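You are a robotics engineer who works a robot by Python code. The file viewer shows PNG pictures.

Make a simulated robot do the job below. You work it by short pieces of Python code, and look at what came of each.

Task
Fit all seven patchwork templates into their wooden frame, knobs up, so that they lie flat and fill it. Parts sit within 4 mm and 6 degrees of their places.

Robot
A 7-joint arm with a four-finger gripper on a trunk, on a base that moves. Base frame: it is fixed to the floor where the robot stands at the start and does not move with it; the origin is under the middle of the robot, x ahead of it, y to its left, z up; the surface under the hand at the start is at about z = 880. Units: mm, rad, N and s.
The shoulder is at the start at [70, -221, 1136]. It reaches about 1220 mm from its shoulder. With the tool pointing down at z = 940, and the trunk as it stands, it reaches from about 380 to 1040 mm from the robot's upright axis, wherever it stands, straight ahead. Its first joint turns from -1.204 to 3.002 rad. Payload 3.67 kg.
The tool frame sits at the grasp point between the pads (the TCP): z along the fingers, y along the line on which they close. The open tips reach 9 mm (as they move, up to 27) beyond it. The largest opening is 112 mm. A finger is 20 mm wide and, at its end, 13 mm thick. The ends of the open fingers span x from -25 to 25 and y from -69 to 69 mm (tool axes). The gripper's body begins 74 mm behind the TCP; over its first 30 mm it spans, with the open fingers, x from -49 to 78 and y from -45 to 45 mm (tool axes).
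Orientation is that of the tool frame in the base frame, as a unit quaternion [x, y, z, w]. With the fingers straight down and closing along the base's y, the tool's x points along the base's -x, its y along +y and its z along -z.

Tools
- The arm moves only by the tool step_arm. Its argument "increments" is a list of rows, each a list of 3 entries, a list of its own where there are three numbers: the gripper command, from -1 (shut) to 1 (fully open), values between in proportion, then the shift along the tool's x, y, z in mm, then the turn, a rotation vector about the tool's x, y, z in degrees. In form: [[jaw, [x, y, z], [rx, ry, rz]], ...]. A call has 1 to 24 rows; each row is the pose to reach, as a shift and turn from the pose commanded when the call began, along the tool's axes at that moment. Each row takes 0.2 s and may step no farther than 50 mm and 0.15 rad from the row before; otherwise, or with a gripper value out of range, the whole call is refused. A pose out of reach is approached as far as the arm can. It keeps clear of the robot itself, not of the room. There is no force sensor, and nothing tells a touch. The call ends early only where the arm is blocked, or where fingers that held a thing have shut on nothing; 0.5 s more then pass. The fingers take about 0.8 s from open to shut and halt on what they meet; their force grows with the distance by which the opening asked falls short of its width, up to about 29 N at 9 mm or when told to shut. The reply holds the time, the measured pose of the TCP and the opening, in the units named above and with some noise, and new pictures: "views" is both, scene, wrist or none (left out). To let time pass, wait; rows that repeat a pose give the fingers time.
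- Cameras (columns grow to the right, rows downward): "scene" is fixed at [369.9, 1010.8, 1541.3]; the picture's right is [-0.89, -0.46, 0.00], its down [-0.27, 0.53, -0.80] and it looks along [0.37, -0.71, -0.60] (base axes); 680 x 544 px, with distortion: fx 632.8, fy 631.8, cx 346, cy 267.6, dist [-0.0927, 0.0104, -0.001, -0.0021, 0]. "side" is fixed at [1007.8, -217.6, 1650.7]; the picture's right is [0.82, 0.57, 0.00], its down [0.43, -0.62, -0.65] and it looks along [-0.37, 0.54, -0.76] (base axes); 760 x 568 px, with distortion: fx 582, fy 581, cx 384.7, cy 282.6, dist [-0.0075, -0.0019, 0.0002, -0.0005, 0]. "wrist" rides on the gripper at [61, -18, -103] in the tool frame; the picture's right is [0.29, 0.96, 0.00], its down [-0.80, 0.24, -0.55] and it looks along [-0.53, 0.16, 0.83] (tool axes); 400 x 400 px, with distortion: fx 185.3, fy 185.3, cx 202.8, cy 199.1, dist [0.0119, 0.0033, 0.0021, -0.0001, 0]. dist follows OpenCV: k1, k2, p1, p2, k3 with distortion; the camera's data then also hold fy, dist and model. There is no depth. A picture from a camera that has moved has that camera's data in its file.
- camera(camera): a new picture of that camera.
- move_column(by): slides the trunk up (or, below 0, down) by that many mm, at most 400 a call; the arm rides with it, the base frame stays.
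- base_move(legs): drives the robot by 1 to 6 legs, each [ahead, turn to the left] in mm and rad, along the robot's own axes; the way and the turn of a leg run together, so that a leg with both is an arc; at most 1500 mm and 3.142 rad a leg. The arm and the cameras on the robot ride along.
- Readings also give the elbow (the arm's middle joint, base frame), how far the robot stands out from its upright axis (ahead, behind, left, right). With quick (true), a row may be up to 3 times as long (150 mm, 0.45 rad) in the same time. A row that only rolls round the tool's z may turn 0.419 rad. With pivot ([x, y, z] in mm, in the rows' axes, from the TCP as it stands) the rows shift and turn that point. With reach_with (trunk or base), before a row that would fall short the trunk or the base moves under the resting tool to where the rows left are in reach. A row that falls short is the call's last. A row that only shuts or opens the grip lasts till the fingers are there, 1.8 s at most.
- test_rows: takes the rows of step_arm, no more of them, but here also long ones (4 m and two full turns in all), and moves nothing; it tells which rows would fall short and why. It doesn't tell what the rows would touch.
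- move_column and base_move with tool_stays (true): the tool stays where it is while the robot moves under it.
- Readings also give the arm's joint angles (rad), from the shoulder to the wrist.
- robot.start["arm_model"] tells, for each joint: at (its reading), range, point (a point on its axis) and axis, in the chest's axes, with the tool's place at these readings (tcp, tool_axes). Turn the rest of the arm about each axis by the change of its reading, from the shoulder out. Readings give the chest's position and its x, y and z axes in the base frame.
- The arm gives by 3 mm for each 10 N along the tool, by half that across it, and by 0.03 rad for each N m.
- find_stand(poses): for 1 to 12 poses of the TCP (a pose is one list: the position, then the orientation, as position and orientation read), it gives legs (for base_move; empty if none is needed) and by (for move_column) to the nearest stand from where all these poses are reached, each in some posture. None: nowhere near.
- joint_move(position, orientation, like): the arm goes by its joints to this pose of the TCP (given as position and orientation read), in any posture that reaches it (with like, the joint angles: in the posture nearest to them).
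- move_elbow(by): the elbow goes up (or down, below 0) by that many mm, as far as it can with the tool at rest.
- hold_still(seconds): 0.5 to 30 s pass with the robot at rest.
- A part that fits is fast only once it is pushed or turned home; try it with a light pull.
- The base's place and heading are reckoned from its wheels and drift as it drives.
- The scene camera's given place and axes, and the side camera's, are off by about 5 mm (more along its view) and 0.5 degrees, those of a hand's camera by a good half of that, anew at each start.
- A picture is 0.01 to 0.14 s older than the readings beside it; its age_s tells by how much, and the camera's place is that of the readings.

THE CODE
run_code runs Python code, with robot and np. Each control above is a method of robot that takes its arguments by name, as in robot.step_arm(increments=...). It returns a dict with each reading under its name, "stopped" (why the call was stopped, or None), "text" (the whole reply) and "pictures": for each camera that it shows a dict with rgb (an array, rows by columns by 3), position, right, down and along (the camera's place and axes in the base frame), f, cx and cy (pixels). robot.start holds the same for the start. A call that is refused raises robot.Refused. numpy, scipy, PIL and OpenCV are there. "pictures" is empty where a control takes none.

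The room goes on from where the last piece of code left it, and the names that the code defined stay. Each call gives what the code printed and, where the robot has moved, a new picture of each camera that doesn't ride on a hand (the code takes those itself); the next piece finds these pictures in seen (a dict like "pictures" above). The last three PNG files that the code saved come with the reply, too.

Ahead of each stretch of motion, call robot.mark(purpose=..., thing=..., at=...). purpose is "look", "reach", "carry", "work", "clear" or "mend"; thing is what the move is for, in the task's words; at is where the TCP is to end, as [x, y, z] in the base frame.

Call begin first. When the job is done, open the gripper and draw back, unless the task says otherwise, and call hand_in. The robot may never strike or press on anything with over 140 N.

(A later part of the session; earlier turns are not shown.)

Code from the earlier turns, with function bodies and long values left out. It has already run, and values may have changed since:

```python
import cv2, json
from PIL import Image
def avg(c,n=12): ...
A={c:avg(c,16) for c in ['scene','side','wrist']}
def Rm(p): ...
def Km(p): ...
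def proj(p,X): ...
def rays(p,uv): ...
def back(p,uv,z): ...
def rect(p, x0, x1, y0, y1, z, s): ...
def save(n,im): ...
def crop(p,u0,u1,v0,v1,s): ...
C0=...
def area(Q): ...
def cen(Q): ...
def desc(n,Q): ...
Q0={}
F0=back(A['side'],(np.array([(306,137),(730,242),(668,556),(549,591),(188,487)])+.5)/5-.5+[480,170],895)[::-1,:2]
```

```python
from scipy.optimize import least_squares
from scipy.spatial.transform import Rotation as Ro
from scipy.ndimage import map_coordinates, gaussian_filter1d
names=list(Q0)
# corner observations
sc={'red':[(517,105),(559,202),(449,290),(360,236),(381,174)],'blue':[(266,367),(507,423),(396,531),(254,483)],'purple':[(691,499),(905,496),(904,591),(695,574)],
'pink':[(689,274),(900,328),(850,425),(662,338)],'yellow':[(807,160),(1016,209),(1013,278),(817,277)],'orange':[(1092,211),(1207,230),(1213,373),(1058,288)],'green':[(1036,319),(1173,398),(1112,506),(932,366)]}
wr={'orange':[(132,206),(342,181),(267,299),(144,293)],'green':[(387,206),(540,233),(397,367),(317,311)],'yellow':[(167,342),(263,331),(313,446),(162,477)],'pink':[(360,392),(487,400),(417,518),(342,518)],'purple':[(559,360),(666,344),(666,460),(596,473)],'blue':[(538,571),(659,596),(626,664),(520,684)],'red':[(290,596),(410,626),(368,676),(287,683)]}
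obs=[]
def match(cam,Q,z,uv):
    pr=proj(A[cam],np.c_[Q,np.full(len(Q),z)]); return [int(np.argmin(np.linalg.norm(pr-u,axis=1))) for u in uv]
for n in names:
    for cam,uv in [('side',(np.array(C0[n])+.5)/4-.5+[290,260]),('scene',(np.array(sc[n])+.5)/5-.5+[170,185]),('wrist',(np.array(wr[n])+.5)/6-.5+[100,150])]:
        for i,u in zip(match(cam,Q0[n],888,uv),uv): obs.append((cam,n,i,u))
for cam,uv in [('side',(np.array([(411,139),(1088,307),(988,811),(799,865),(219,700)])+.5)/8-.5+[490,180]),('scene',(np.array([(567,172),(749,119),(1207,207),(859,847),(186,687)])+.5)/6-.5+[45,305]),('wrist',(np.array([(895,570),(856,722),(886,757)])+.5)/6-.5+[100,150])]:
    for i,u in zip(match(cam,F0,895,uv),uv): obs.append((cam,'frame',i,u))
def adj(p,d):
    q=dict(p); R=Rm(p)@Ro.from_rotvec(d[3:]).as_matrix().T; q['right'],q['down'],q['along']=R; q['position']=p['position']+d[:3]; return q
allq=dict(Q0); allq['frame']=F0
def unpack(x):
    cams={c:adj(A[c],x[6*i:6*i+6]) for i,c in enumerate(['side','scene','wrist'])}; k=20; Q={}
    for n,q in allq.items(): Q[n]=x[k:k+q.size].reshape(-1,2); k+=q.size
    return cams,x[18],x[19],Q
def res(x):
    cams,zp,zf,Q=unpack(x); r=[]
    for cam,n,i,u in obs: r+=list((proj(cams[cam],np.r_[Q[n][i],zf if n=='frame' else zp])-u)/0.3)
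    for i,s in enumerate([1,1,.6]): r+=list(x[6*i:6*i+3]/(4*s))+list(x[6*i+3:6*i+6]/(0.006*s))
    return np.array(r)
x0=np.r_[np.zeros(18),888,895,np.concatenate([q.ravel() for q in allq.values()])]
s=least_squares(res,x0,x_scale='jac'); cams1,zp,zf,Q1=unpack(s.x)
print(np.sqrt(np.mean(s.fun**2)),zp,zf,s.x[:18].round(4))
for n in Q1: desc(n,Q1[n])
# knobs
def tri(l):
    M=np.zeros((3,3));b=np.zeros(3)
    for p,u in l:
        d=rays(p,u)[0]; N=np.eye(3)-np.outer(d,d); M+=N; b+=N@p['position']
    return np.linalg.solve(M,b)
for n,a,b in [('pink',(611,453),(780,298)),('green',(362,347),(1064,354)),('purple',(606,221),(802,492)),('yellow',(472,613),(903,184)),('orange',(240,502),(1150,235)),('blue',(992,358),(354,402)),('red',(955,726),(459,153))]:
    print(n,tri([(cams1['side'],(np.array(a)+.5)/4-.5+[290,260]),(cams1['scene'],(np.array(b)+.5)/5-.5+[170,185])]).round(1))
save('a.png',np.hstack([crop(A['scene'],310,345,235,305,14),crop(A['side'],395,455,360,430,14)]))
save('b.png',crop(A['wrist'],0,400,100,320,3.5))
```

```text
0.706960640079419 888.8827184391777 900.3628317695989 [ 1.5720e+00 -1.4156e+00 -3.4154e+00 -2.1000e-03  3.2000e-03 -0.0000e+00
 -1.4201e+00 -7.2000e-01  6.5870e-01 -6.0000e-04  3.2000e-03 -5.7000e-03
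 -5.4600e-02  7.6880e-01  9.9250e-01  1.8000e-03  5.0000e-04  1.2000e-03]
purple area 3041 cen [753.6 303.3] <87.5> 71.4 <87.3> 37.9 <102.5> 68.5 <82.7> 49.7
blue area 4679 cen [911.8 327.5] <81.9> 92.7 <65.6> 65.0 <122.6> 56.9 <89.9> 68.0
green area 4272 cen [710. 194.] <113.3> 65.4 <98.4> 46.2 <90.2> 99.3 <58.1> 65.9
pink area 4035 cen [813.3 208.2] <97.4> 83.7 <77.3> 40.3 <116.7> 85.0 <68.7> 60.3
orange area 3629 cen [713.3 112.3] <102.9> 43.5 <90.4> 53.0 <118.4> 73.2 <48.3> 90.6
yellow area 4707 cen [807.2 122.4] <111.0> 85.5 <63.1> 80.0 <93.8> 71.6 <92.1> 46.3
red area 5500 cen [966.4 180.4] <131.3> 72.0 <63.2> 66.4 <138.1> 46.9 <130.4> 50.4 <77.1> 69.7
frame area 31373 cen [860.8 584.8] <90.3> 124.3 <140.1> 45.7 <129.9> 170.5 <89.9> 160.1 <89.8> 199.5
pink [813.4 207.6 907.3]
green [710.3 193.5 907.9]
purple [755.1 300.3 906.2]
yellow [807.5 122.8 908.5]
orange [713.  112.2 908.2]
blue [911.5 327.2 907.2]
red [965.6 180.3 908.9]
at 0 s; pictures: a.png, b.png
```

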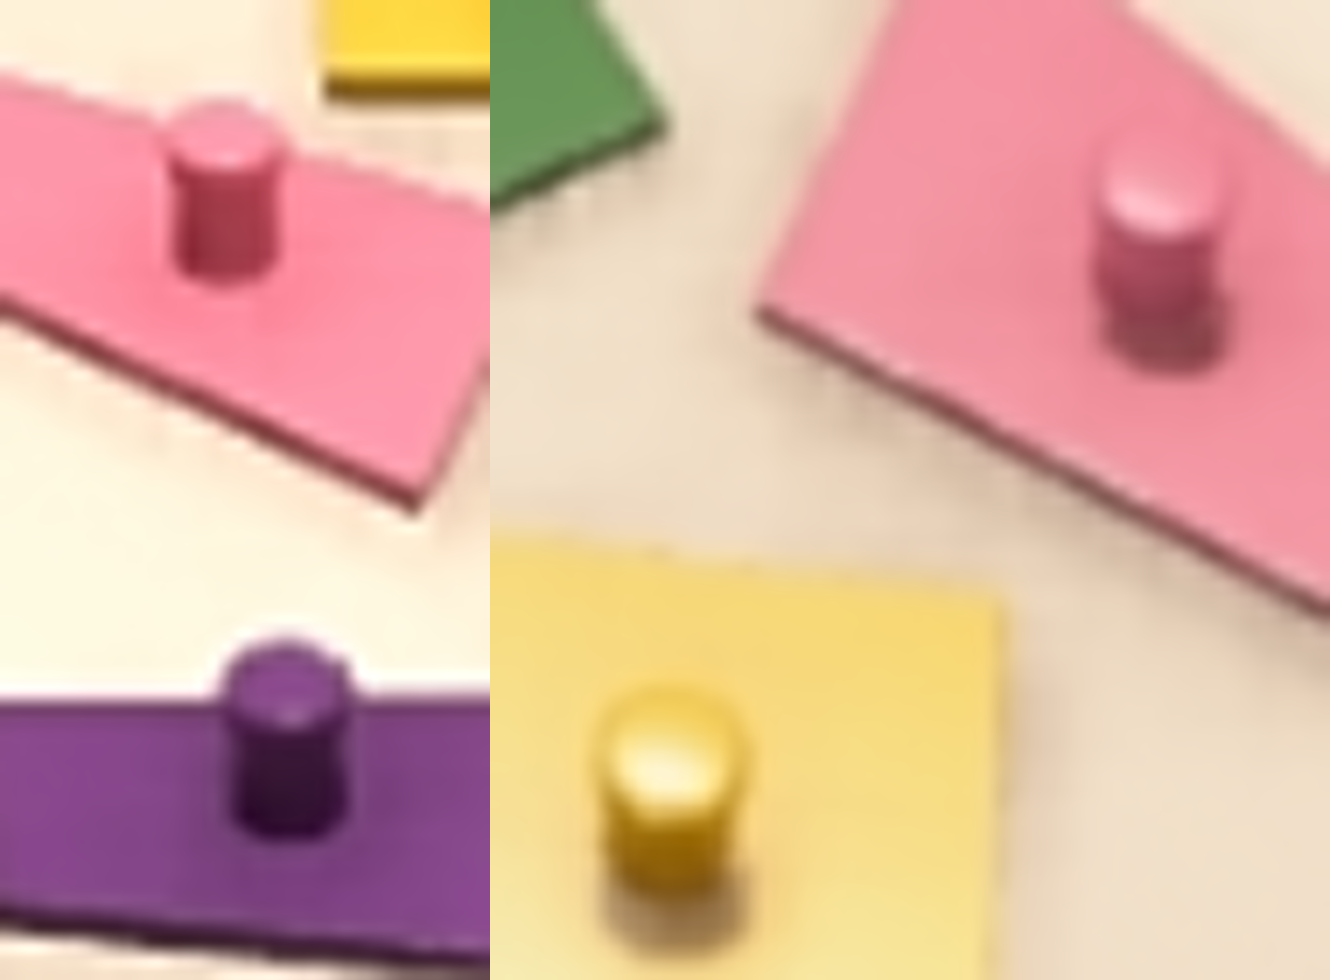

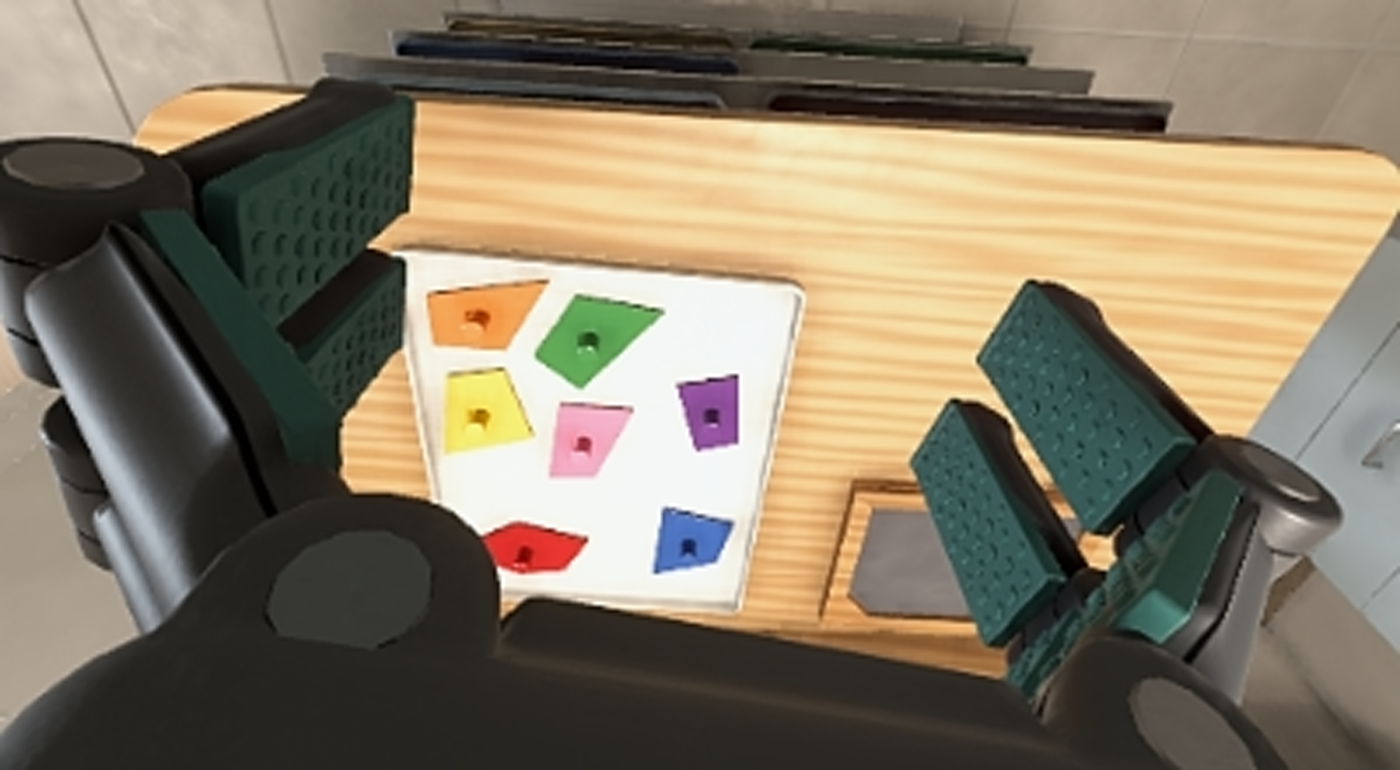

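```python
def R2(a): return np.array([[np.cos(a),-np.sin(a)],[np.sin(a),np.cos(a)]])
CON=[('orange',0,'frame',4),('orange',1,'frame',0),('red',0,'orange',2),('pink',1,'orange',3),('yellow',1,'orange',3),('red',1,'frame',0),('red',2,'frame',1),('red',3,'frame',2),('purple',1,'red',4),('yellow',1,'red',4),('purple',2,'frame',2),('purple',3,'green',0),('purple',0,'yellow',2),('green',1,'frame',2),('green',2,'frame',3),('green',3,'blue',1),('yellow',3,'green',0),('blue',2,'frame',3),('blue',3,'frame',4),('pink',3,'blue',0),('yellow',3,'blue',0),('pink',0,'frame',4),('pink',2,'yellow',0)]
def edge(Q,i):
    a,b=Q[i],Q[(i+1)%len(Q)]; t=(b-a)/np.linalg.norm(b-a); return a,b,t,np.array([t[1],-t[0]])
def gap(W,c):
    a,b,t,n=edge(W[c[0]],c[1]); a2,b2,t2,n2=edge(W[c[2]],c[3])
    if c[2]=='frame': n2=-n2
    L=np.linalg.norm(b-a); ss=np.clip(sorted([(a2-a)@t,(b2-a)@t]),0,L)
    return np.array([(a+s*t-a2)@n2 for s in ss])
def place(S,x): return S@R2(x[2]).T+x[:2]
def layout(Q,verbose=True):
    S={n:Q[n]-cen(Q[n]) for n in names}; F=Q['frame']; _,_,u,_=edge(F,0); v=np.array([-u[1],u[0]])
    ini={'orange':(38,30,-86),'red':(113,40,-59),'purple':(137,112,-96),'green':(117,173,38),'blue':(40,165,13),'pink':(27,95,-80),'yellow':(85,97,-95)}
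    x0=np.r_[np.concatenate([np.r_[F[0]+u*ini[n][0]+v*ini[n][1],np.radians(ini[n][2])] for n in names]),1,1]
    def W(x):
        w={n:place(S[n],x[3*i:3*i+3]) for i,n in enumerate(names)}; w['frame']=F; return w
    def r(x):
        w=W(x); return np.concatenate([gap(w,c)-(x[-1] if c[2]=='frame' else x[-2]) for c in CON])
    s=least_squares(r,x0)
    T={n:s.x[3*i:3*i+3] for i,n in enumerate(names)}
    if verbose:
        print('gaps',s.x[-2:].round(2),'rms',np.sqrt(np.mean(s.fun**2)).round(2))
        for n in names: print(n,T[n][:2].round(1),np.degrees(T[n][2]).round(1))
    return S,T,W(s.x)
S,T,W=layout(Q1)
COL={'purple':(120,40,140),'blue':(40,80,180),'green':(60,140,60),'pink':(250,130,170),'orange':(250,130,40),'yellow':(250,220,50),'red':(210,30,30),'frame':(90,90,90)}
im=np.full((800,800,3),255,np.uint8)
for n in ['frame']+names:
    q=((W[n]-[730,720])*[3,-3]*16).astype(np.int32); cv2.fillPoly(im,[q],COL[n],cv2.LINE_AA,4)
    if n!='frame': cv2.circle(im,tuple(((T[n][:2]-[730,720])*[3,-3]).astype(int).tolist()),21,(0,0,0),1)
save('a.png',im)
# pads in tool frame
w=A['wrist']; tcp=np.array([489.8,221.3,1199.6])
for uv,y in [((1029,281),56),((977,358),56),((951,401),56),((910,462),56),((1180,447),56),((1090,530),56),((413,100),-56),((410,208),-56),((405,262),-56),((403,345),-56)]:
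    d=rays(w,(np.array(uv)+.5)/3.5-.5+[0,100])[0]; t=(tcp[1]+y-w['position'][1])/d[1]; print(((w['position']+t*d-tcp)*[-1,1,-1]).round(1))
E=back(w,(np.array([(220,88),(1350,148)])+.5)/3.5-.5+[0,100],880); print(E); t=(E[1]-E[0])[:2]; t/=np.linalg.norm(t); nn=np.array([t[1],-t[0]]); print(nn,E[0,:2]@nn)
for uv,zs in [((1170,102),[820,780,700]),((1092,71),[700,600,500]),((1030,48),[500,400,300]),((960,20),[250,150,50,0])]:
    print([(back(w,(np.array(uv)+.5)/3.5-.5+[0,100],z)[0,:2]@np.c_[nn,t]).round() for z in zs])
print('board',tri([(cams1['side'],(671,175)),(cams1['scene'],(0,405))]), back(cams1['scene'],[(234,140)],950),back(cams1['scene'],[(237,172)],880))
def quat(psi): return (Ro.from_euler('z',psi-180,degrees=True)*Ro.from_quat([0,1,0,0])).as_quat()
print(robot.find_stand(poses=[list(map(float,[*T[n][:2],925,*quat(220)])) for n in ['green','blue','red']]+[list(map(float,[*cen(Q1[n]),920,*quat(260)])) for n in ['orange','red']])['text'])
```

```text
gaps [1.14 1.15] rms 0.28
purple [914.3 610.1] -96.2
blue [806.8 637.8] 12.7
green [880.4 664.3] 39.7
pink [810.9 566.8] -80.3
orange [837.9 506.5] -87.9
yellow [864.9 583.5] -94.4
red [910.1 529.6] -60.6
[23.8 56.   6.7]
[ 4.7 56.   7.4]
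[-6.7 56.   6.9]
[-26.   56.    7.6]
[ 24.3  56.  -40.1]
[  6.   56.  -38.7]
[ 25.9 -56.    1.7]
[  7.2 -56.    2.4]
[ -2.8 -56.    1.2]
[-21.9 -56.    2.1]
[[599.9108893  -60.53618413 880.        ]
 [431.07203709 631.53362437 880.        ]]
[0.97150698 0.23701095] 568.4698769007156
[array([558., 426.]), array([565., 454.]), array([581., 509.])]
[array([559., 431.]), array([575., 486.]), array([590., 542.])]
[array([570., 463.]), array([583., 508.]), array([596., 554.])]
[array([571., 464.]), array([581., 499.]), array([592., 534.]), array([597., 551.])]
board [954.00173234 763.24812284 974.39209151] [[1146.92336055    4.3016873   950.        ]] [[1138.82239002   16.35634259  880.        ]]
legs: [[0.0, 1.25], [474.3, 0.0], [0.0, -1.25]]
by: 0.0
at 0 s; pictures: scene, side, a.png
```

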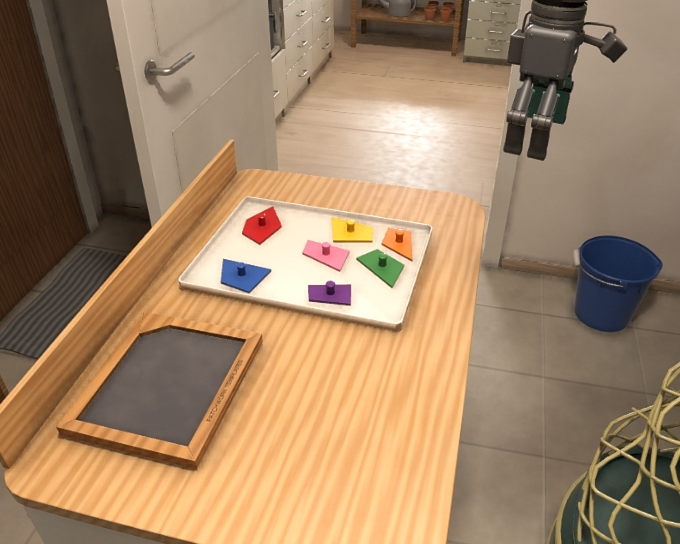

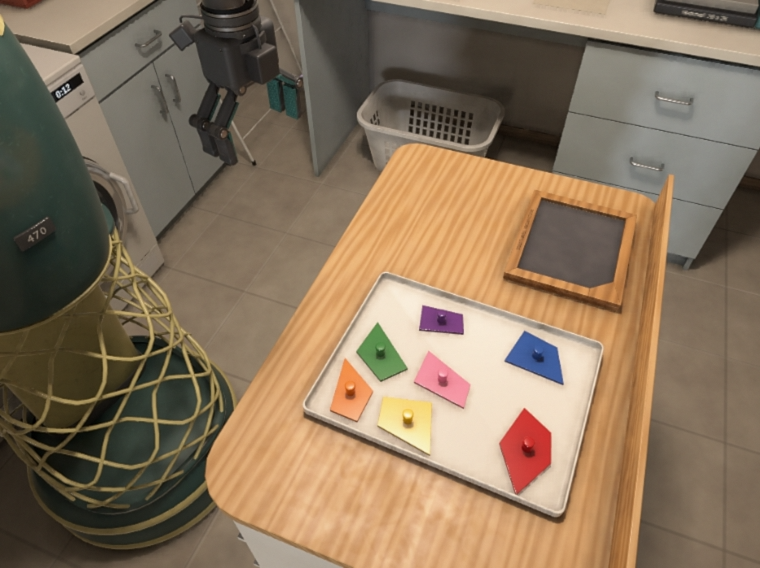

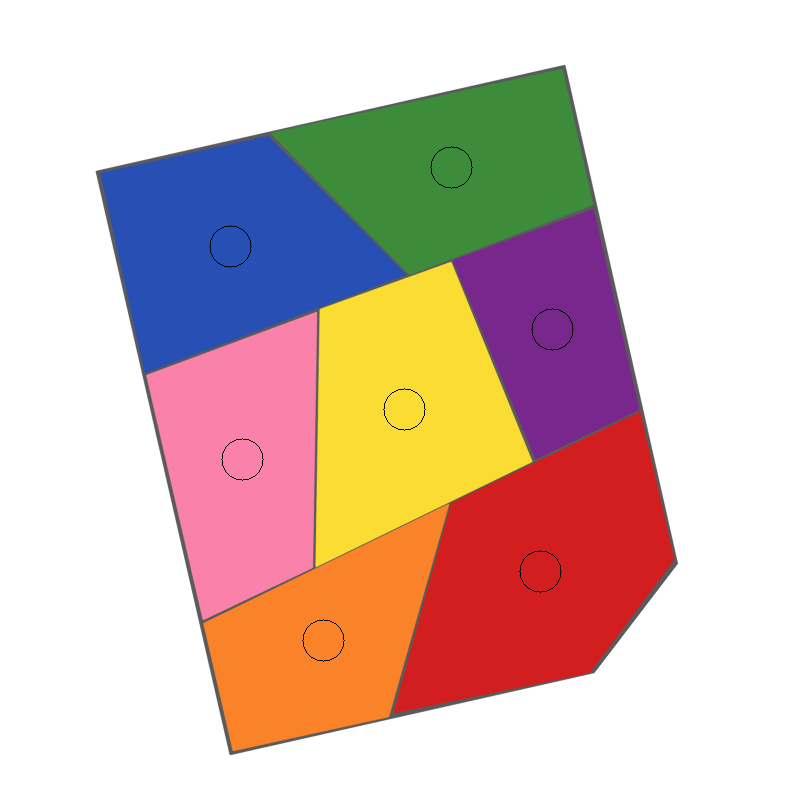

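```python
robot.mark(purpose='reach',thing='green template',at=[340,620,1199])
r=robot.base_move(legs=[[0,0.75],[180,0]])
print(r['text']); last=r
V={'w0':A['wrist'],'side0':A['side'],'scene0':A['scene']}
V['w1']=avg('wrist',12)
print({k:v for k,v in V['w1'].items() if k!='rgb'})
save('a.png',crop(V['w1'],0,400,0,400,2))
```

```text
time: 3.5
position: [338.8, 618.1, 1200.4]
orientation: [-0.366, 0.931, 0.0, 0.0]
finger_gap: 111.9
joint angles: [2.941, -0.188, 0.803, 1.815, -0.017, -1.052, 0.829]
elbow: [341.6, 184.1, 1628.4]
trunk travel left (down, up): [-584.0, 256.0]
robot x, y, heading: [130.5, 125.2, 0.749]
stands out: [556.0, 280.0, 300.0, 300.0]
chest position: [130.3, 121.9, 1137.1]
chest axes: [[0.7325, 0.6807, 0.0012], [-0.6807, 0.7325, 0.0], [-0.0009, -0.0009, 1.0]]
{'position': array([ 306.3,  562.9, 1303.2]), 'right': array([-0.8622,  0.5064, -0.002 ]), 'down': array([0.4205, 0.718 , 0.5548]), 'along': array([ 0.2823,  0.4775, -0.832 ]), 'f': 185.3, 'cx': 202.8, 'cy': 199.1, 'fy': 185.3, 'dist': array([ 0.0119,  0.0033,  0.0021, -0.0001,  0.    ]), 'model': 'radial', 'age_s': 0.038, 'std': np.float32(4.528345), 'r': {'stopped': None, 'taken': ''}}
at 4 s; pictures: scene, side, a.png
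```

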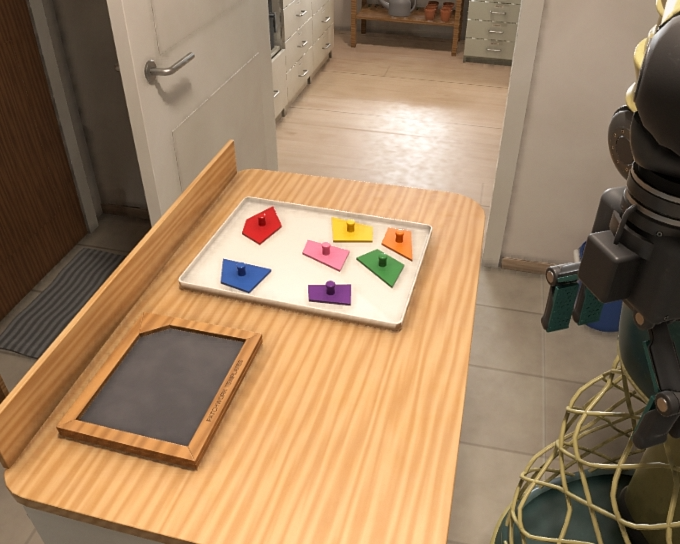

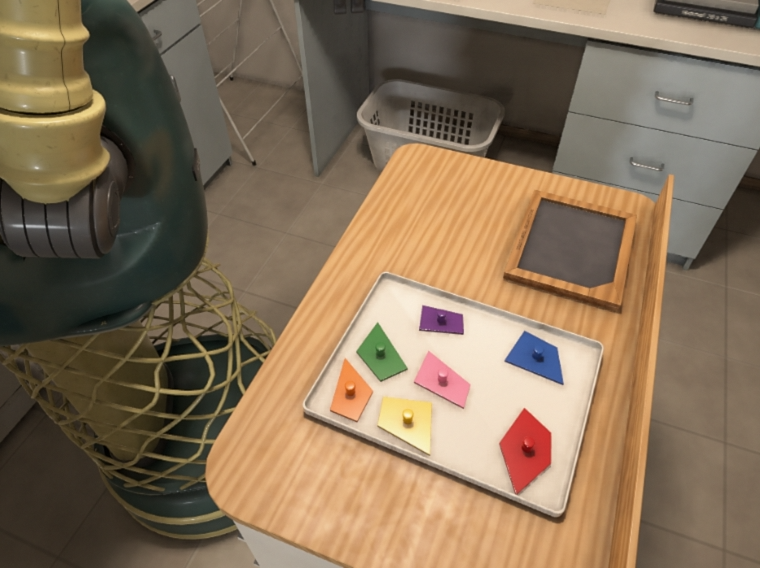

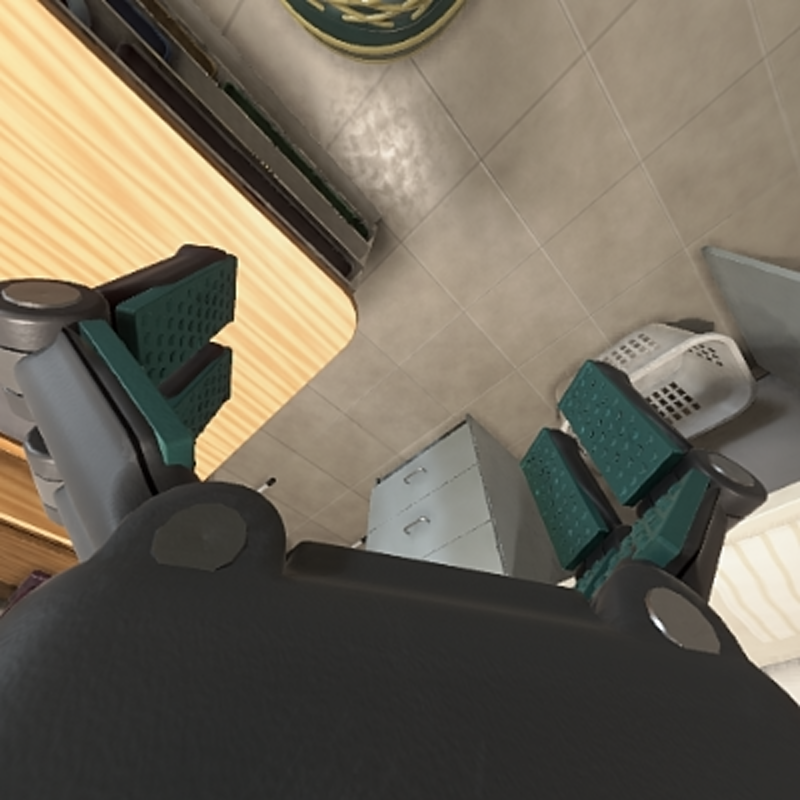

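```python
def Rt(psi): return Ro.from_quat(quat(psi)).as_matrix()
cmd=np.array([338.8,617.9,1200.2,222.9]); gapcmd=112.
def jaw(g): return float(np.clip(g/56-1,-1,1))
def rows_from(poses,gaps):
    R=Rt(cmd[3]); return [[jaw(g),[float(v) for v in R.T@(np.array(p[:3])-cmd[:3])],[0.,0.,float(-(p[3]-cmd[3]))]] for p,g in zip(poses,gaps)]
def path(way,vmax=45,wmax=8.2,blend=30,acc=18,vend=6):
    Pn=[cmd.copy()]+[np.array(w,float) for w in way]; pts=[Pn[0]]
    for i in range(1,len(Pn)-1):
        a,b,c=Pn[i-1],Pn[i],Pn[i+1]; la=np.linalg.norm((b-a)[:3]); lc=np.linalg.norm((c-b)[:3])
        p0=b+(a-b)*min(blend/la,.5); p2=b+(c-b)*min(blend/lc,.5)
        for t in np.linspace(0,1,12): pts.append((1-t)**2*p0+2*t*(1-t)*b+t*t*p2)
    pts.append(Pn[-1]); pts=np.array(pts); d=np.diff(pts,axis=0)
    ds=np.maximum(np.linalg.norm(d[:,:3],axis=1),np.abs(d[:,3])*vmax/wmax)+1e-9; s=np.r_[0,np.cumsum(ds)]
    for n in range(1,100):
        st=np.array([min(vmax,acc*(i+.7),vend+acc*(n-1-i)*.7) for i in range(n)])
        if st.sum()>=s[-1]: break
    ss=np.cumsum(st)*s[-1]/st.sum()
    return np.array([np.interp(ss,s,pts[:,k]) for k in range(4)]).T
LOG=[]
def run(poses,gaps):
    global cmd,gapcmd,last
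    for k in range(0,len(poses),24):
        ps=poses[k:k+24]; gs=gaps[k:k+24]
        last=robot.step_arm(increments=rows_from(ps,gs)); cmd=np.array(ps[-1],float); gapcmd=gs[-1]
        LOG.append((cmd.copy(),last['position'],last['orientation'],last['finger_gap'],last['joint angles'],last['chest position']))
        if last['stopped']: print('STOPPED',last['text']); raise RuntimeError('stopped')
    print('t',last['time'],'cmd',cmd.round(2),'read',last['position'],last['orientation'],'gap',last['finger_gap'],'q',last['joint angles'],'chest z',last['chest position'][2])
def go(way,gap=None,**k):
    ps=path(way,**k); g=gapcmd if gap is None else gap
    run(ps,[g]*len(ps))
KX=15.
def tcp_for(k,psi): return np.array(k[:2])-KX*np.array([np.cos(np.radians(psi)),np.sin(np.radians(psi))])
def clear(k,psi,others,half=28):
    d=[]
    for o in others:
        l=R2(-np.radians(psi))@(np.array(o[:2])-tcp_for(k,psi)); d.append(np.hypot(max(abs(l[0])-25,0),max(abs(l[1])-half,0))-7.5)
    return min(d+[99])
tr=back(cams1['side'],(np.array([(375,42),(1258,335),(1090,1035),(48,592)])+.5)/4-.5+[290,260],898)[:,:2]; print(tr)
rim=[tr[i]+(tr[(i+1)%4]-tr[i])*t for i in range(4) for t in np.linspace(0,1,80)]
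order=['green','blue','red','orange','purple','pink','yellow']
for i,n in enumerate(order):
    print(n,[(ps,round(ps-np.degrees(T[n][2])),round(clear(T[n],ps,[T[m] for m in order[:i]])),round(clear(cen(Q1[n]),ps-np.degrees(T[n][2]),rim+[cen(Q1[m]) for m in order[i+1:]]))) for ps in range(100,281,20)])
tests=[[640,280,1060,178],[724,189,920,160],[894,669,930,200],[894,669,990,200],[925,330,920,170],[966,195,920,270],[713,127,920,270],[925,605,930,160]]
print(robot.test_rows(increments=rows_from(tests,[30]*len(tests)))['text'])
```

```text
[[ 618.79028822  332.88208707]
 [ 990.34878429  402.46067276]
 [1045.8664839   115.12754864]
 [ 674.76689821   47.8247723 ]]
green [(100, 60, 99, 8), (120, 80, 99, 15), (140, 100, 99, 27), (160, 120, 99, 26), (180, 140, 99, 27), (200, 160, 99, 32), (220, 180, 99, 40), (240, 200, 99, 41), (260, 220, 99, 33), (280, 240, 99, 28)]
blue [(100, 87, 42, 36), (120, 107, 42, 39), (140, 127, 32, 30), (160, 147, 22, 25), (180, 167, 26, 22), (200, 187, 31, 23), (220, 207, 26, 13), (240, 227, 22, 5), (260, 247, 32, 3), (280, 267, 42, 6)]
red [(100, 161, 99, 10), (120, 181, 99, 14), (140, 201, 99, 14), (160, 221, 99, 10), (180, 241, 99, 11), (200, 261, 99, 18), (220, 281, 90, 30), (240, 301, 82, 28), (260, 321, 83, 30), (280, 341, 90, 35)]
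orange [(100, 188, 40, 19), (120, 208, 39, 19), (140, 228, 29, 18), (160, 248, 20, 14), (180, 268, 25, 13), (200, 288, 28, 10), (220, 308, 23, 0), (240, 328, 21, -6), (260, 348, 32, -5), (280, 368, 40, 1)]
purple [(100, 196, 31, 15), (120, 216, 24, 4), (140, 236, 30, -2), (160, 256, 34, -1), (180, 276, 28, 5), (200, 296, 27, 0), (220, 316, 28, -2), (240, 336, 21, 1), (260, 356, 9, 9), (280, 376, 12, 18)]
pink [(100, 180, 17, 50), (120, 200, 18, 49), (140, 220, 12, 53), (160, 240, 13, 61), (180, 260, 25, 68), (200, 280, 30, 66), (220, 300, 22, 57), (240, 320, 15, 51), (260, 340, 22, 49), (280, 360, 23, 50)]
yellow [(100, 194, 15, 14), (120, 214, 20, 13), (140, 234, 17, 15), (160, 254, 6, 21), (180, 274, 2, 29), (200, 294, 8, 26), (220, 314, 7, 18), (240, 334, 0, 14), (260, 354, 8, 13), (280, 374, 18, 11)]
every row is in reach
at 4 s; pictures: scene, side
```

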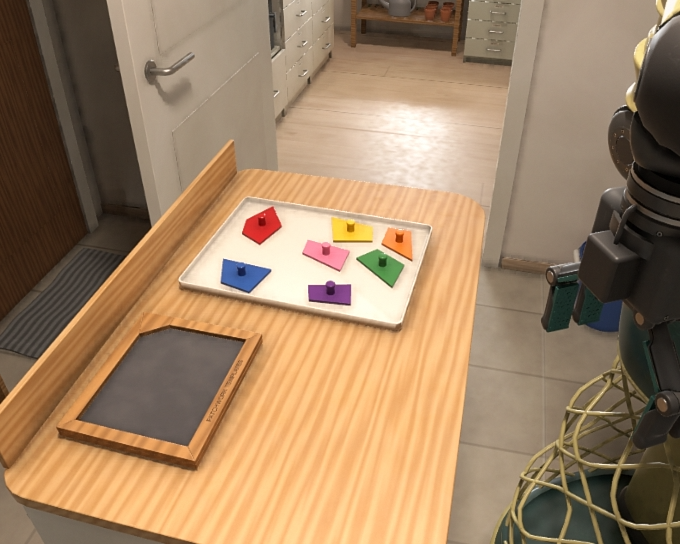

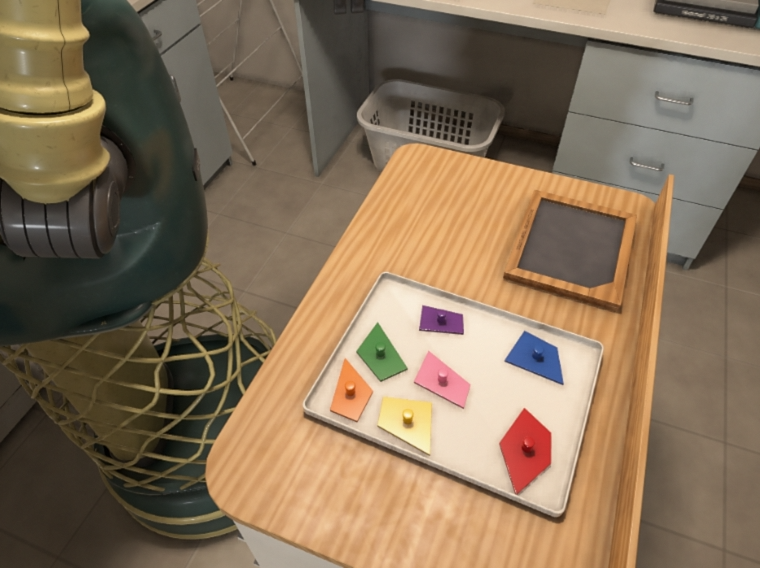

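```python
robot.mark(purpose='reach',thing='green template',at=[724,189,921])
go([[700,235,1030,172]],vend=14,vmax=48)
def shot(name,n=12):
    p=avg('wrist',n); p['cmd']=cmd.copy(); p['read']=np.array(last['position']); p['quat']=np.array(last['orientation']); p['gap']=last['finger_gap']; V[name]=p; return p
p=shot('w2')
def draw(p,polys,s=3,box=(0,400,0,320)):
    im=np.clip(crop(p,*box,s),0,255).astype(np.uint8).copy()
    for X in polys:
        X=np.asarray(X); Y=np.concatenate([np.linspace(X[i],X[(i+1)%len(X)],8) for i in range(len(X))])
        if ((Y-p['position'])@p['along']).min()<20: continue
        uv=(proj(p,Y)-[box[0],box[2]]+.5)*s-.5
        if np.abs(uv).max()>1e4: continue
        cv2.polylines(im,[(uv*16).astype(np.int32)],True,(0,255,255),1,cv2.LINE_AA,4)
    return im
def z3(Q,z): return np.c_[Q,np.full(len(Q),z)]
print(p['position'],p['right'],p['along'])
save('a.png',draw(p,[z3(Q1[n],zp) for n in names]+[z3(Q1['frame'],zf)]))
```

```text
t 7.3 cmd [ 700.  235. 1030.  172.] read [701.1, 236.6, 1029.6] [0.07, 0.998, -0.001, -0.001] gap 111.9 q [2.96, 0.595, 0.096, 2.363, -0.866, -0.84, 1.546] chest z 1136.9
[ 638.3  226.  1133.3] [-0.1515  0.9884 -0.0027] [ 0.5465  0.0815 -0.8335]
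at 7 s; pictures: scene, side, a.png
```

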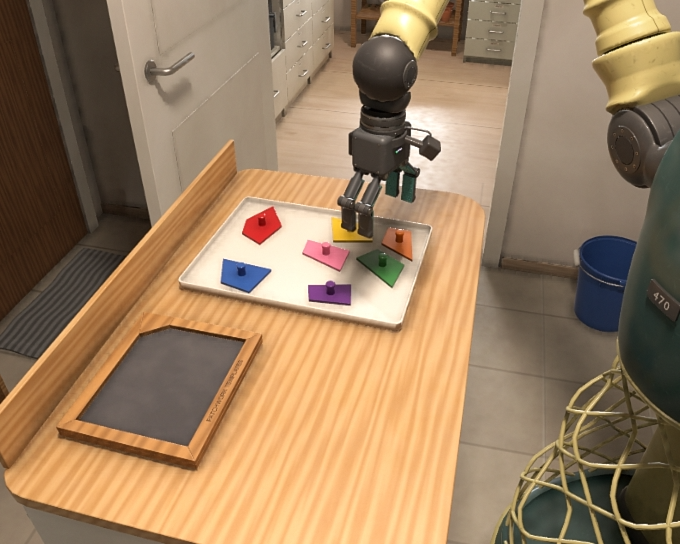

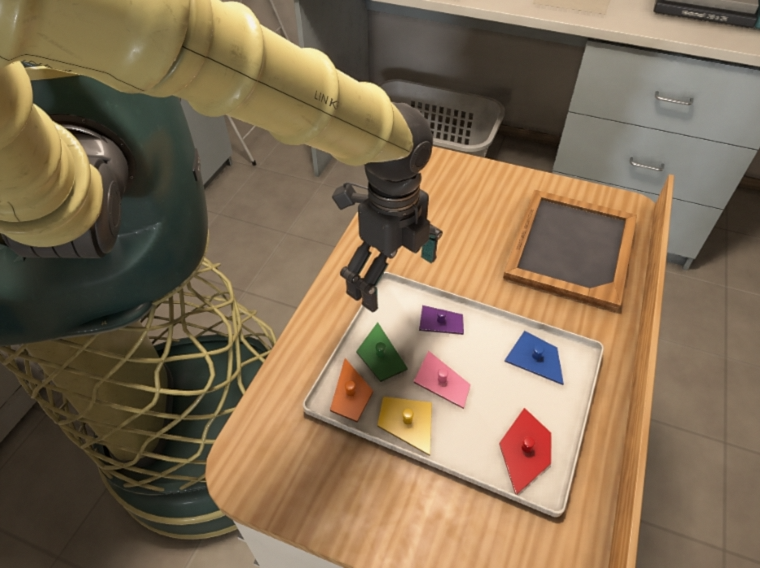

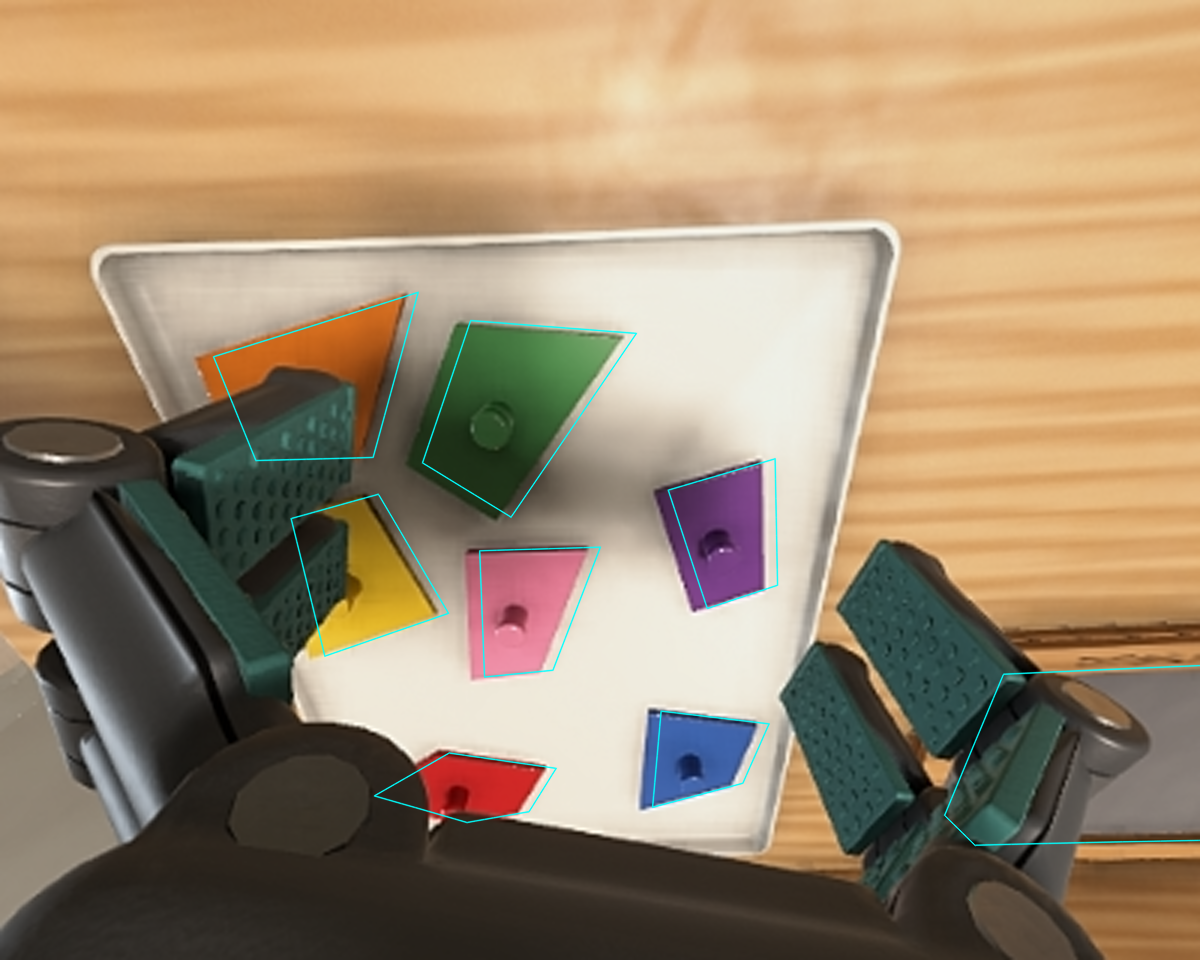

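```python
X={};PRI={}
def par(k,v,s): X[k]=np.array(v,float).ravel(); PRI[k]=(X[k].copy(),np.broadcast_to(np.array(s,float),X[k].shape).copy())
for c in ['side','scene']: par('cam:'+c,np.zeros(6),[4]*3+[.006]*3); par('b:'+c,[0],.15)
par('b:wrist',[0],.15); par('odo',np.zeros(3),[4,4,.015]); par('mount',np.zeros(6),[2.5]*3+[.004]*3)
par('zp',[888.5],4); par('th',[4],1); par('zf',[899],5); par('dep',[6],2)
for n in names: par('S:'+n,Q1[n],30)
f=Q1['frame']; par('F',[*f[0],np.arctan2(*(f[1]-f[0])[::-1]),160.1,199.5,35.5,29.3],[30,30,.1,5,5,5,5])
def Fpoly(F):
    w,h,a,b=F[3:]; return place(np.array([[0,0],[w-a,0],[w,b],[w,h],[0,h]]),F)
CM=np.array([61,-18,-103.]); RC=Rm(dict(right=[.2873,.9578,0],down=[-.7973,.2393,-.5541],along=[-.5308,.159,.8325]))
def rv(v): return cv2.Rodrigues(np.asarray(v,float))[0]
def kind(v): return 'side' if v.startswith('side') else 'scene' if v.startswith('scene') else 'wrist'
def camdeps(v):
    k=kind(v)
    if k!='wrist': return ['cam:'+k,'odo','b:'+k]
    if 'v:'+v not in X: par('v:'+v,np.zeros(6),[.9]*3+[.0013]*3)
    return ['mount','v:'+v,'b:wrist']+(['odo'] if v=='w0' else [])
def toolpose(v):
    p=V[v]
    if 'R' not in p: p['R']=Rm(p)
    camdeps(v); d=X['v:'+v]; R0=p['R'].T@RC; t=p['position']-R0@CM
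    return rv(d[3:])@R0,t+d[:3]
def campose(v):
    p=V[v]; k=kind(v)
    if 'R' not in p: p['R']=Rm(p)
    if k=='wrist':
        R,t=toolpose(v); m=X['mount']; c=t+R@(CM+m[:3]); R=R@rv(m[3:])@RC.T
    else: d=X['cam:'+k]; c=p['position']+d[:3]; R=rv(d[3:])@p['R'].T
    if k!='wrist' or v=='w0':
        o=X['odo']; Q=rv([0,0,o[2]]); b=np.array([130,125,0.]); c=Q@(c-b)+b+[o[0],o[1],0]; R=Q@R
    return R.T,c
def cam(v):
    R,c=campose(v); q=dict(V[v]); q['right'],q['down'],q['along']=R; q['position']=c; return q
def shape(n): Q=X['S:'+n].reshape(-1,2); return Q-cen(Q)
FL=np.diag([-1.,1,-1])
def objdeps(o):
    if o=='F': return ['F','zf','dep']
    t,n=o.split(':')[:2]
    return {'S':[o,'zp','th'],'P':[o,'S:'+n,'zf','dep','th'],'H':[o,'S:'+n,'th']}[t]
def heldpose(o,v):
    R,t=toolpose(v); h=X[o]; return R@FL@rv([h[4],h[5],0])@rv([0,0,h[3]]),t+R@h[:3]
def objgeo(o,v):  # top polygon, vector to bottom
    if o=='F': return z3(Fpoly(X['F']),X['zf'][0]),np.array([0,0,-X['dep'][0]])
    t,n=o.split(':')[:2]; dn=np.array([0,0,-X['th'][0]])
    if t=='S': return z3(X[o].reshape(-1,2),X['zp'][0]),dn
    if t=='P': return z3(place(shape(n),X[o]),X['zf'][0]-X['dep'][0]+X['th'][0]),dn
    R,c=heldpose(o,v); return z3(shape(n),0)@R.T+c,R@dn
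OBS={}; EXTRA={}
def blockres(v,o):
    idx,lev,ray,sig,bs=OBS[(v,o)]; R,c=campose(v); Q,dn=objgeo(o,v)
    a=(Q[idx]+lev[:,None]*dn-c)@R.T; b=(Q[(idx+1)%len(Q)]+lev[:,None]*dn-c)@R.T
    l=np.cross(a,b); l/=np.hypot(l[:,0],l[:,1])[:,None]
    return ((l*ray).sum(1)*V[v]['f']-bs*X['b:'+kind(v)][0])/sig
def solve(free=None,it=5,views=None):
    global COV,OFF
    bl=[(camdeps(v)+objdeps(o),(lambda v=v,o=o:blockres(v,o))) for v,o in OBS if views is None or v in views]+list(EXTRA.values())
    ks=[k for k in X if free is None or k in free]; off={};N=0
    for k in ks: off[k]=N; N+=len(X[k])
    for _ in range(it):
        H=np.zeros((N,N)); g=np.zeros(N); al=[]
        for k in ks:
            i=np.arange(off[k],off[k]+len(X[k])); m,s=PRI[k]; H[i,i]+=1/s**2; g[i]+=(X[k]-m)/s**2
        for deps,fn in bl:
            deps=[k for k in dict.fromkeys(deps) if k in off]
            if not deps: continue
            r=fn(); al+=list(r); J=[];I=[]
            for k in deps:
                for j in range(len(X[k])):
                    X[k][j]+=1e-5; J.append((fn()-r)/1e-5); X[k][j]-=1e-5; I.append(off[k]+j)
            J=np.array(J); w=1/np.maximum(1,np.abs(r)/1.5); H[np.ix_(I,I)]+=(J*w)@J.T; g[I]+=(J*w)@r
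        d=-np.linalg.solve(H,g)
        for k in ks: X[k]+=d[off[k]:off[k]+len(X[k])]
    COV=np.linalg.inv(H); OFF=off
    return np.sqrt(np.mean(np.square(al))),np.median(np.abs(al))
def sd(k): return np.sqrt(np.diag(COV)[OFF[k]:OFF[k]+len(X[k])])
def polymask(polys,s=3):
    m=np.zeros((400,400),np.uint8)
    for q in polys: cv2.fillPoly(m,[np.round(np.array(q)/s).astype(np.int32)],1)
    return m
MASK={112:polymask([[(0,410),(150,418),(275,362),(335,368),(360,385),(355,600),(298,660),(305,715),(400,735),(435,800),(470,808),(870,875),(840,855),(775,695),(815,638),(862,645),(832,605),(882,535),(935,550),(1040,665),(1110,675),(1155,730),(1135,775),(1100,785),(1085,860),(1200,930),(1200,1200),(0,1200)]])}
SEEN={}
def viewmask(v):
    p=cam(v); m=np.zeros(p['rgb'].shape[:2],np.uint8)
    if kind(v)=='wrist':
        g=p.get('gap',112); m=MASK[min(MASK,key=lambda k:abs(k-g))].copy()
    if 'mask' in p: m|=p['mask']
    a=np.linspace(0,6.28,16); ci=np.c_[np.cos(a),np.sin(a),0*a]*7.5; mh=m*0
    for o in SEEN[v]:
        if o=='F': continue
        Q,dn=objgeo(o,v); c=np.r_[cen(Q[:,:2]),Q[:,2].mean()]
        if (c-p['position'])@p['along']<50: continue
        uv=proj(p,np.r_[c+ci,c+ci+[0,0,21]])
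        if np.abs(uv).max()<3000: cv2.fillConvexPoly(m,cv2.convexHull(np.round(uv).astype(np.int32)),1)
        if o[0]=='H': cv2.fillConvexPoly(mh,cv2.convexHull(np.round(proj(p,np.r_[Q,Q+dn])).astype(np.int32)),1)
    k=cv2.getStructuringElement(cv2.MORPH_ELLIPSE,(7,7))
    return cv2.dilate(m,k),cv2.dilate(m|mh,k)
PTS={}; SKIP=set()
def measure(v,o,w=2.0,masks=None):
    p=cam(v); img=p['rgb']; Q,dn=objgeo(o,v); masks=masks or viewmask(v); m=masks[0 if o[0]=='H' else 1]; Hh,Ww=m.shape
    out=[]; pts=[]; R=Rm(p); ss=np.arange(-w-1.5,w+1.51,.125)
    others=[objgeo(k,v)[0][:,:2].astype(np.float32) for k in SEEN[v] if k[0]=='P' and k!=o]; Fp=Fpoly(X['F']).astype(np.float32)
    for i in range(len(Q)):
        if (v,o,i) in SKIP: continue
        a,b=Q[i],Q[(i+1)%len(Q)]; t=(b-a)/np.linalg.norm(b-a); n=np.array([t[1],-t[0],0]); facing=(p['position']-a)@n>0
        for lev in ([0] if facing else [0,1]) if o=='F' else [int(facing)]:
            L=np.linalg.norm(b-a); Y=a+lev*dn+np.linspace(2.5,L-2.5,int(L))[:,None]*t; Y=Y[(Y-p['position'])@p['along']>50]
            if len(Y)<6: continue
            uv=proj(p,Y); ok=(uv[:,0]>8)&(uv[:,0]<Ww-9)&(uv[:,1]>8)&(uv[:,1]<Hh-9); Y=Y[ok];uv=uv[ok]
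            ok=m[np.round(uv[:,1]).astype(int),np.round(uv[:,0]).astype(int)]==0; Y=Y[ok];uv=uv[ok]
            if len(Y)<8: continue
            tt=proj(p,Y+t)-uv; tt/=np.linalg.norm(tt,axis=1)[:,None]; nn=np.c_[tt[:,1],-tt[:,0]]; nn*=np.sign(((proj(p,Y+n)-uv)*nn).sum(1))[:,None]
            side=np.abs(((proj(p,Y+dn)-uv)*nn).sum(1)).mean()
            if o=='F' and lev==1 and side<2: continue
            if o[0]!='S':  # keep only stretches with free floor next to them
                zt=X['zf'][0]-X['dep'][0]+X['th'][0]; ok=np.ones(len(Y),bool); sg=-1 if o=='F' else 1
                for z in [zt,zt-X['th'][0]]:
                    for dd in [0,3.0]:
                        B=back(p,uv+nn*sg*dd,z)[:,:2]
                        for q in others: ok&=np.array([cv2.pointPolygonTest(q,(float(x),float(y)),False)<0 for x,y in B])
                if o!='F':
                    D=np.array([[cv2.pointPolygonTest(Fp,(float(x),float(y)),False)>0 for x,y in back(p,uv+nn*dd,z)[:,:2]] for dd in [0,3.] for z in [X['zf'][0],X['zf'][0]-X['dep'][0]]])
                    ok&=D.all(0)|((~D).all(0)&(o[0]=='H'))
                if ok.sum()<8: continue
                Y=Y[ok];uv=uv[ok];nn=nn[ok]
            G=uv[:,None]+ss[None,:,None]*nn[:,None]
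            pr=np.stack([map_coordinates(img[...,c],[G[...,1],G[...,0]],order=1) for c in range(3)],-1)
            ci=pr[:,:6].mean(1); co=pr[:,-6:].mean(1)
            if o=='F': wv=np.tile([1.,0,-.5] if lev==0 else [.3,0,-1.],(len(Y),1))
            else:
                u=ci/np.linalg.norm(ci,axis=1)[:,None]; wv=co-(co*u).sum(1)[:,None]*u; wv/=np.linalg.norm(wv,axis=1)[:,None]+1e-6
            ft=(pr*wv[:,None]).sum(-1); gr=gaussian_filter1d(ft,5,axis=1,order=1,mode='nearest')*8; j=gr.argmax(1); d=ss[j]
            ok=(np.abs(d)<=w)&(gr.max(1)>3)
            if ok.sum()<8: continue
            e=(uv+d[:,None]*nn)[ok]; rr=rays(p,e)@R.T; xy=rr[:,:2]/rr[:,2:]*p['f']
            t2=xy[-1]-xy[0]; Lp=np.linalg.norm(t2)
            if Lp<6: continue
            t2/=Lp; n2=np.array([t2[1],-t2[0]]); s=xy@t2; h=xy@n2; ii,jj=np.triu_indices(len(s),3)
            sl=np.median((h[jj]-h[ii])/(s[jj]-s[ii]+1e-9)); ic=np.median(h-sl*s); k=np.abs(h-sl*s-ic)<.55
            if k.sum()<8 or k.sum()<.5*len(Y): continue
            sl,ic=np.polyfit(s[k],h[k],1); rm=np.std(h[k]-sl*s[k]-ic); sg=np.sqrt(.12**2+(rm**2+.02)*8/Lp)
            if o=='F' and (lev==1 or (not facing and side<2)): sg*=2
            for sv in [s[k].mean()-s[k].std(),s[k].mean()+s[k].std()]: out.append((i,lev,np.r_[(sv*t2+(sl*sv+ic)*n2)/p['f'],1],sg,float(o[0]=='S')))
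            pts+=list(e[k])
    OBS.pop((v,o),None); PTS[(v,o)]=pts
    if out: OBS[(v,o)]=[np.array(z) for z in zip(*out)]
def meas(v,w=2.):
    mk=viewmask(v)
    for o in SEEN[v]: measure(v,o,w,mk)
def show(v,s=3,box=(0,400,0,320),pts=True):
    im=draw(cam(v),[objgeo(o,v)[0] for o in SEEN[v]],s,box)
    for o in SEEN[v] if pts else []:
        for e in PTS.get((v,o),[])[::2]: cv2.circle(im,tuple(np.round((e-[box[0],box[2]]+.5)*s-.5).astype(int).tolist()),1,(255,0,255),-1)
    return im
tray=['S:'+n for n in names]
for v in ['side0','scene0','w0','w2']: SEEN[v]=tray+['F']; camdeps(v)
X['cam:side'][:]=s.x[:6]; X['cam:scene'][:]=s.x[6:12]; X['zp'][0]=zp; X['zf'][0]=zf
for v in ['side0','scene0','w0']: meas(v,2)
meas('w2',6); print(solve(it=8))
for k in range(2):
    for v in SEEN: meas(v,1.5)
    print(solve())
def report():
    for k in ['odo','mount','zp','th','zf','dep','F','b:side','b:scene','b:wrist']: print(k,X[k].round(4),sd(k).round(3))
np.set_printoptions(suppress=True,linewidth=160)
report()
def curQ(): return {**{n:X['S:'+n].reshape(-1,2) for n in names},'frame':Fpoly(X['F'])}
for n,q in curQ().items(): desc(n,q)
S,T,W=layout(curQ())
save('a.png',show('w2',5,(50,290,80,290))); save('b.png',show('side0',3.5,(300,650,180,520))); save('c.png',show('scene0',3.5,(50,440,190,480)))
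```

```text
(np.float64(0.49981674927148356), np.float64(0.31655920410095945))
(np.float64(0.5100513492069995), np.float64(0.33734805731326567))
(np.float64(0.5096391630061399), np.float64(0.3278724668176983))
odo [ 1.5482 -1.0387 -0.0055] [1.388 1.77  0.002]
mount [ 0.4043  1.1999 -0.5084 -0.0019  0.0006 -0.0019] [1.875 1.865 1.695 0.001 0.001 0.003]
zp [890.0354] [1.966]
th [4.0934] [0.195]
zf [901.0648] [1.95]
dep [6.4667] [0.222]
F [808.8432 463.7131   0.2175 160.1115 200.2156  35.0279  29.9662] [2.089 2.068 0.003 0.521 0.62  0.565 0.484]
b:side [-0.1047] [0.058]
b:scene [-0.1279] [0.052]
b:wrist [-0.092] [0.044]
purple area 3123 cen [755.7 299. ] <88.0> 72.1 <86.4> 38.8 <103.6> 68.9 <82.0> 50.7
blue area 4796 cen [913.6 322.5] <82.1> 93.8 <65.3> 66.3 <122.9> 57.1 <89.7> 69.0
green area 4371 cen [711.8 190. ] <114.7> 65.7 <97.9> 47.1 <90.0> 101.0 <57.4> 66.7
pink area 4189 cen [814.9 203.7] <97.7> 84.8 <76.8> 41.6 <117.1> 86.1 <68.3> 61.8
orange area 3804 cen [714.6 108.4] <103.4> 44.8 <89.3> 54.9 <119.0> 74.4 <48.3> 92.7
yellow area 4930 cen [808.8 117.9] <110.7> 87.3 <63.1> 82.4 <93.3> 72.9 <92.9> 47.3
red area 5606 cen [967.4 175.2] <131.8> 74.8 <60.8> 69.1 <140.0> 45.6 <130.5> 51.1 <76.9> 69.6
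frame area 31532 cen [864. 580.] <90.0> 125.1 <139.5> 46.1 <130.5> 170.2 <90.0> 160.1 <90.0> 200.2
gaps [0.47 0.59] rms 0.19
purple [918.2 605.3] -95.7
blue [810.1 633.7] 13.1
green [884.2 659.8] 40.1
pink [813.7 562.4] -80.3
orange [840.8 501.6] -88.2
yellow [868.3 578.8] -94.5
red [913.3 524.4] -60.6
at 7 s; pictures: a.png, b.png, c.png
```

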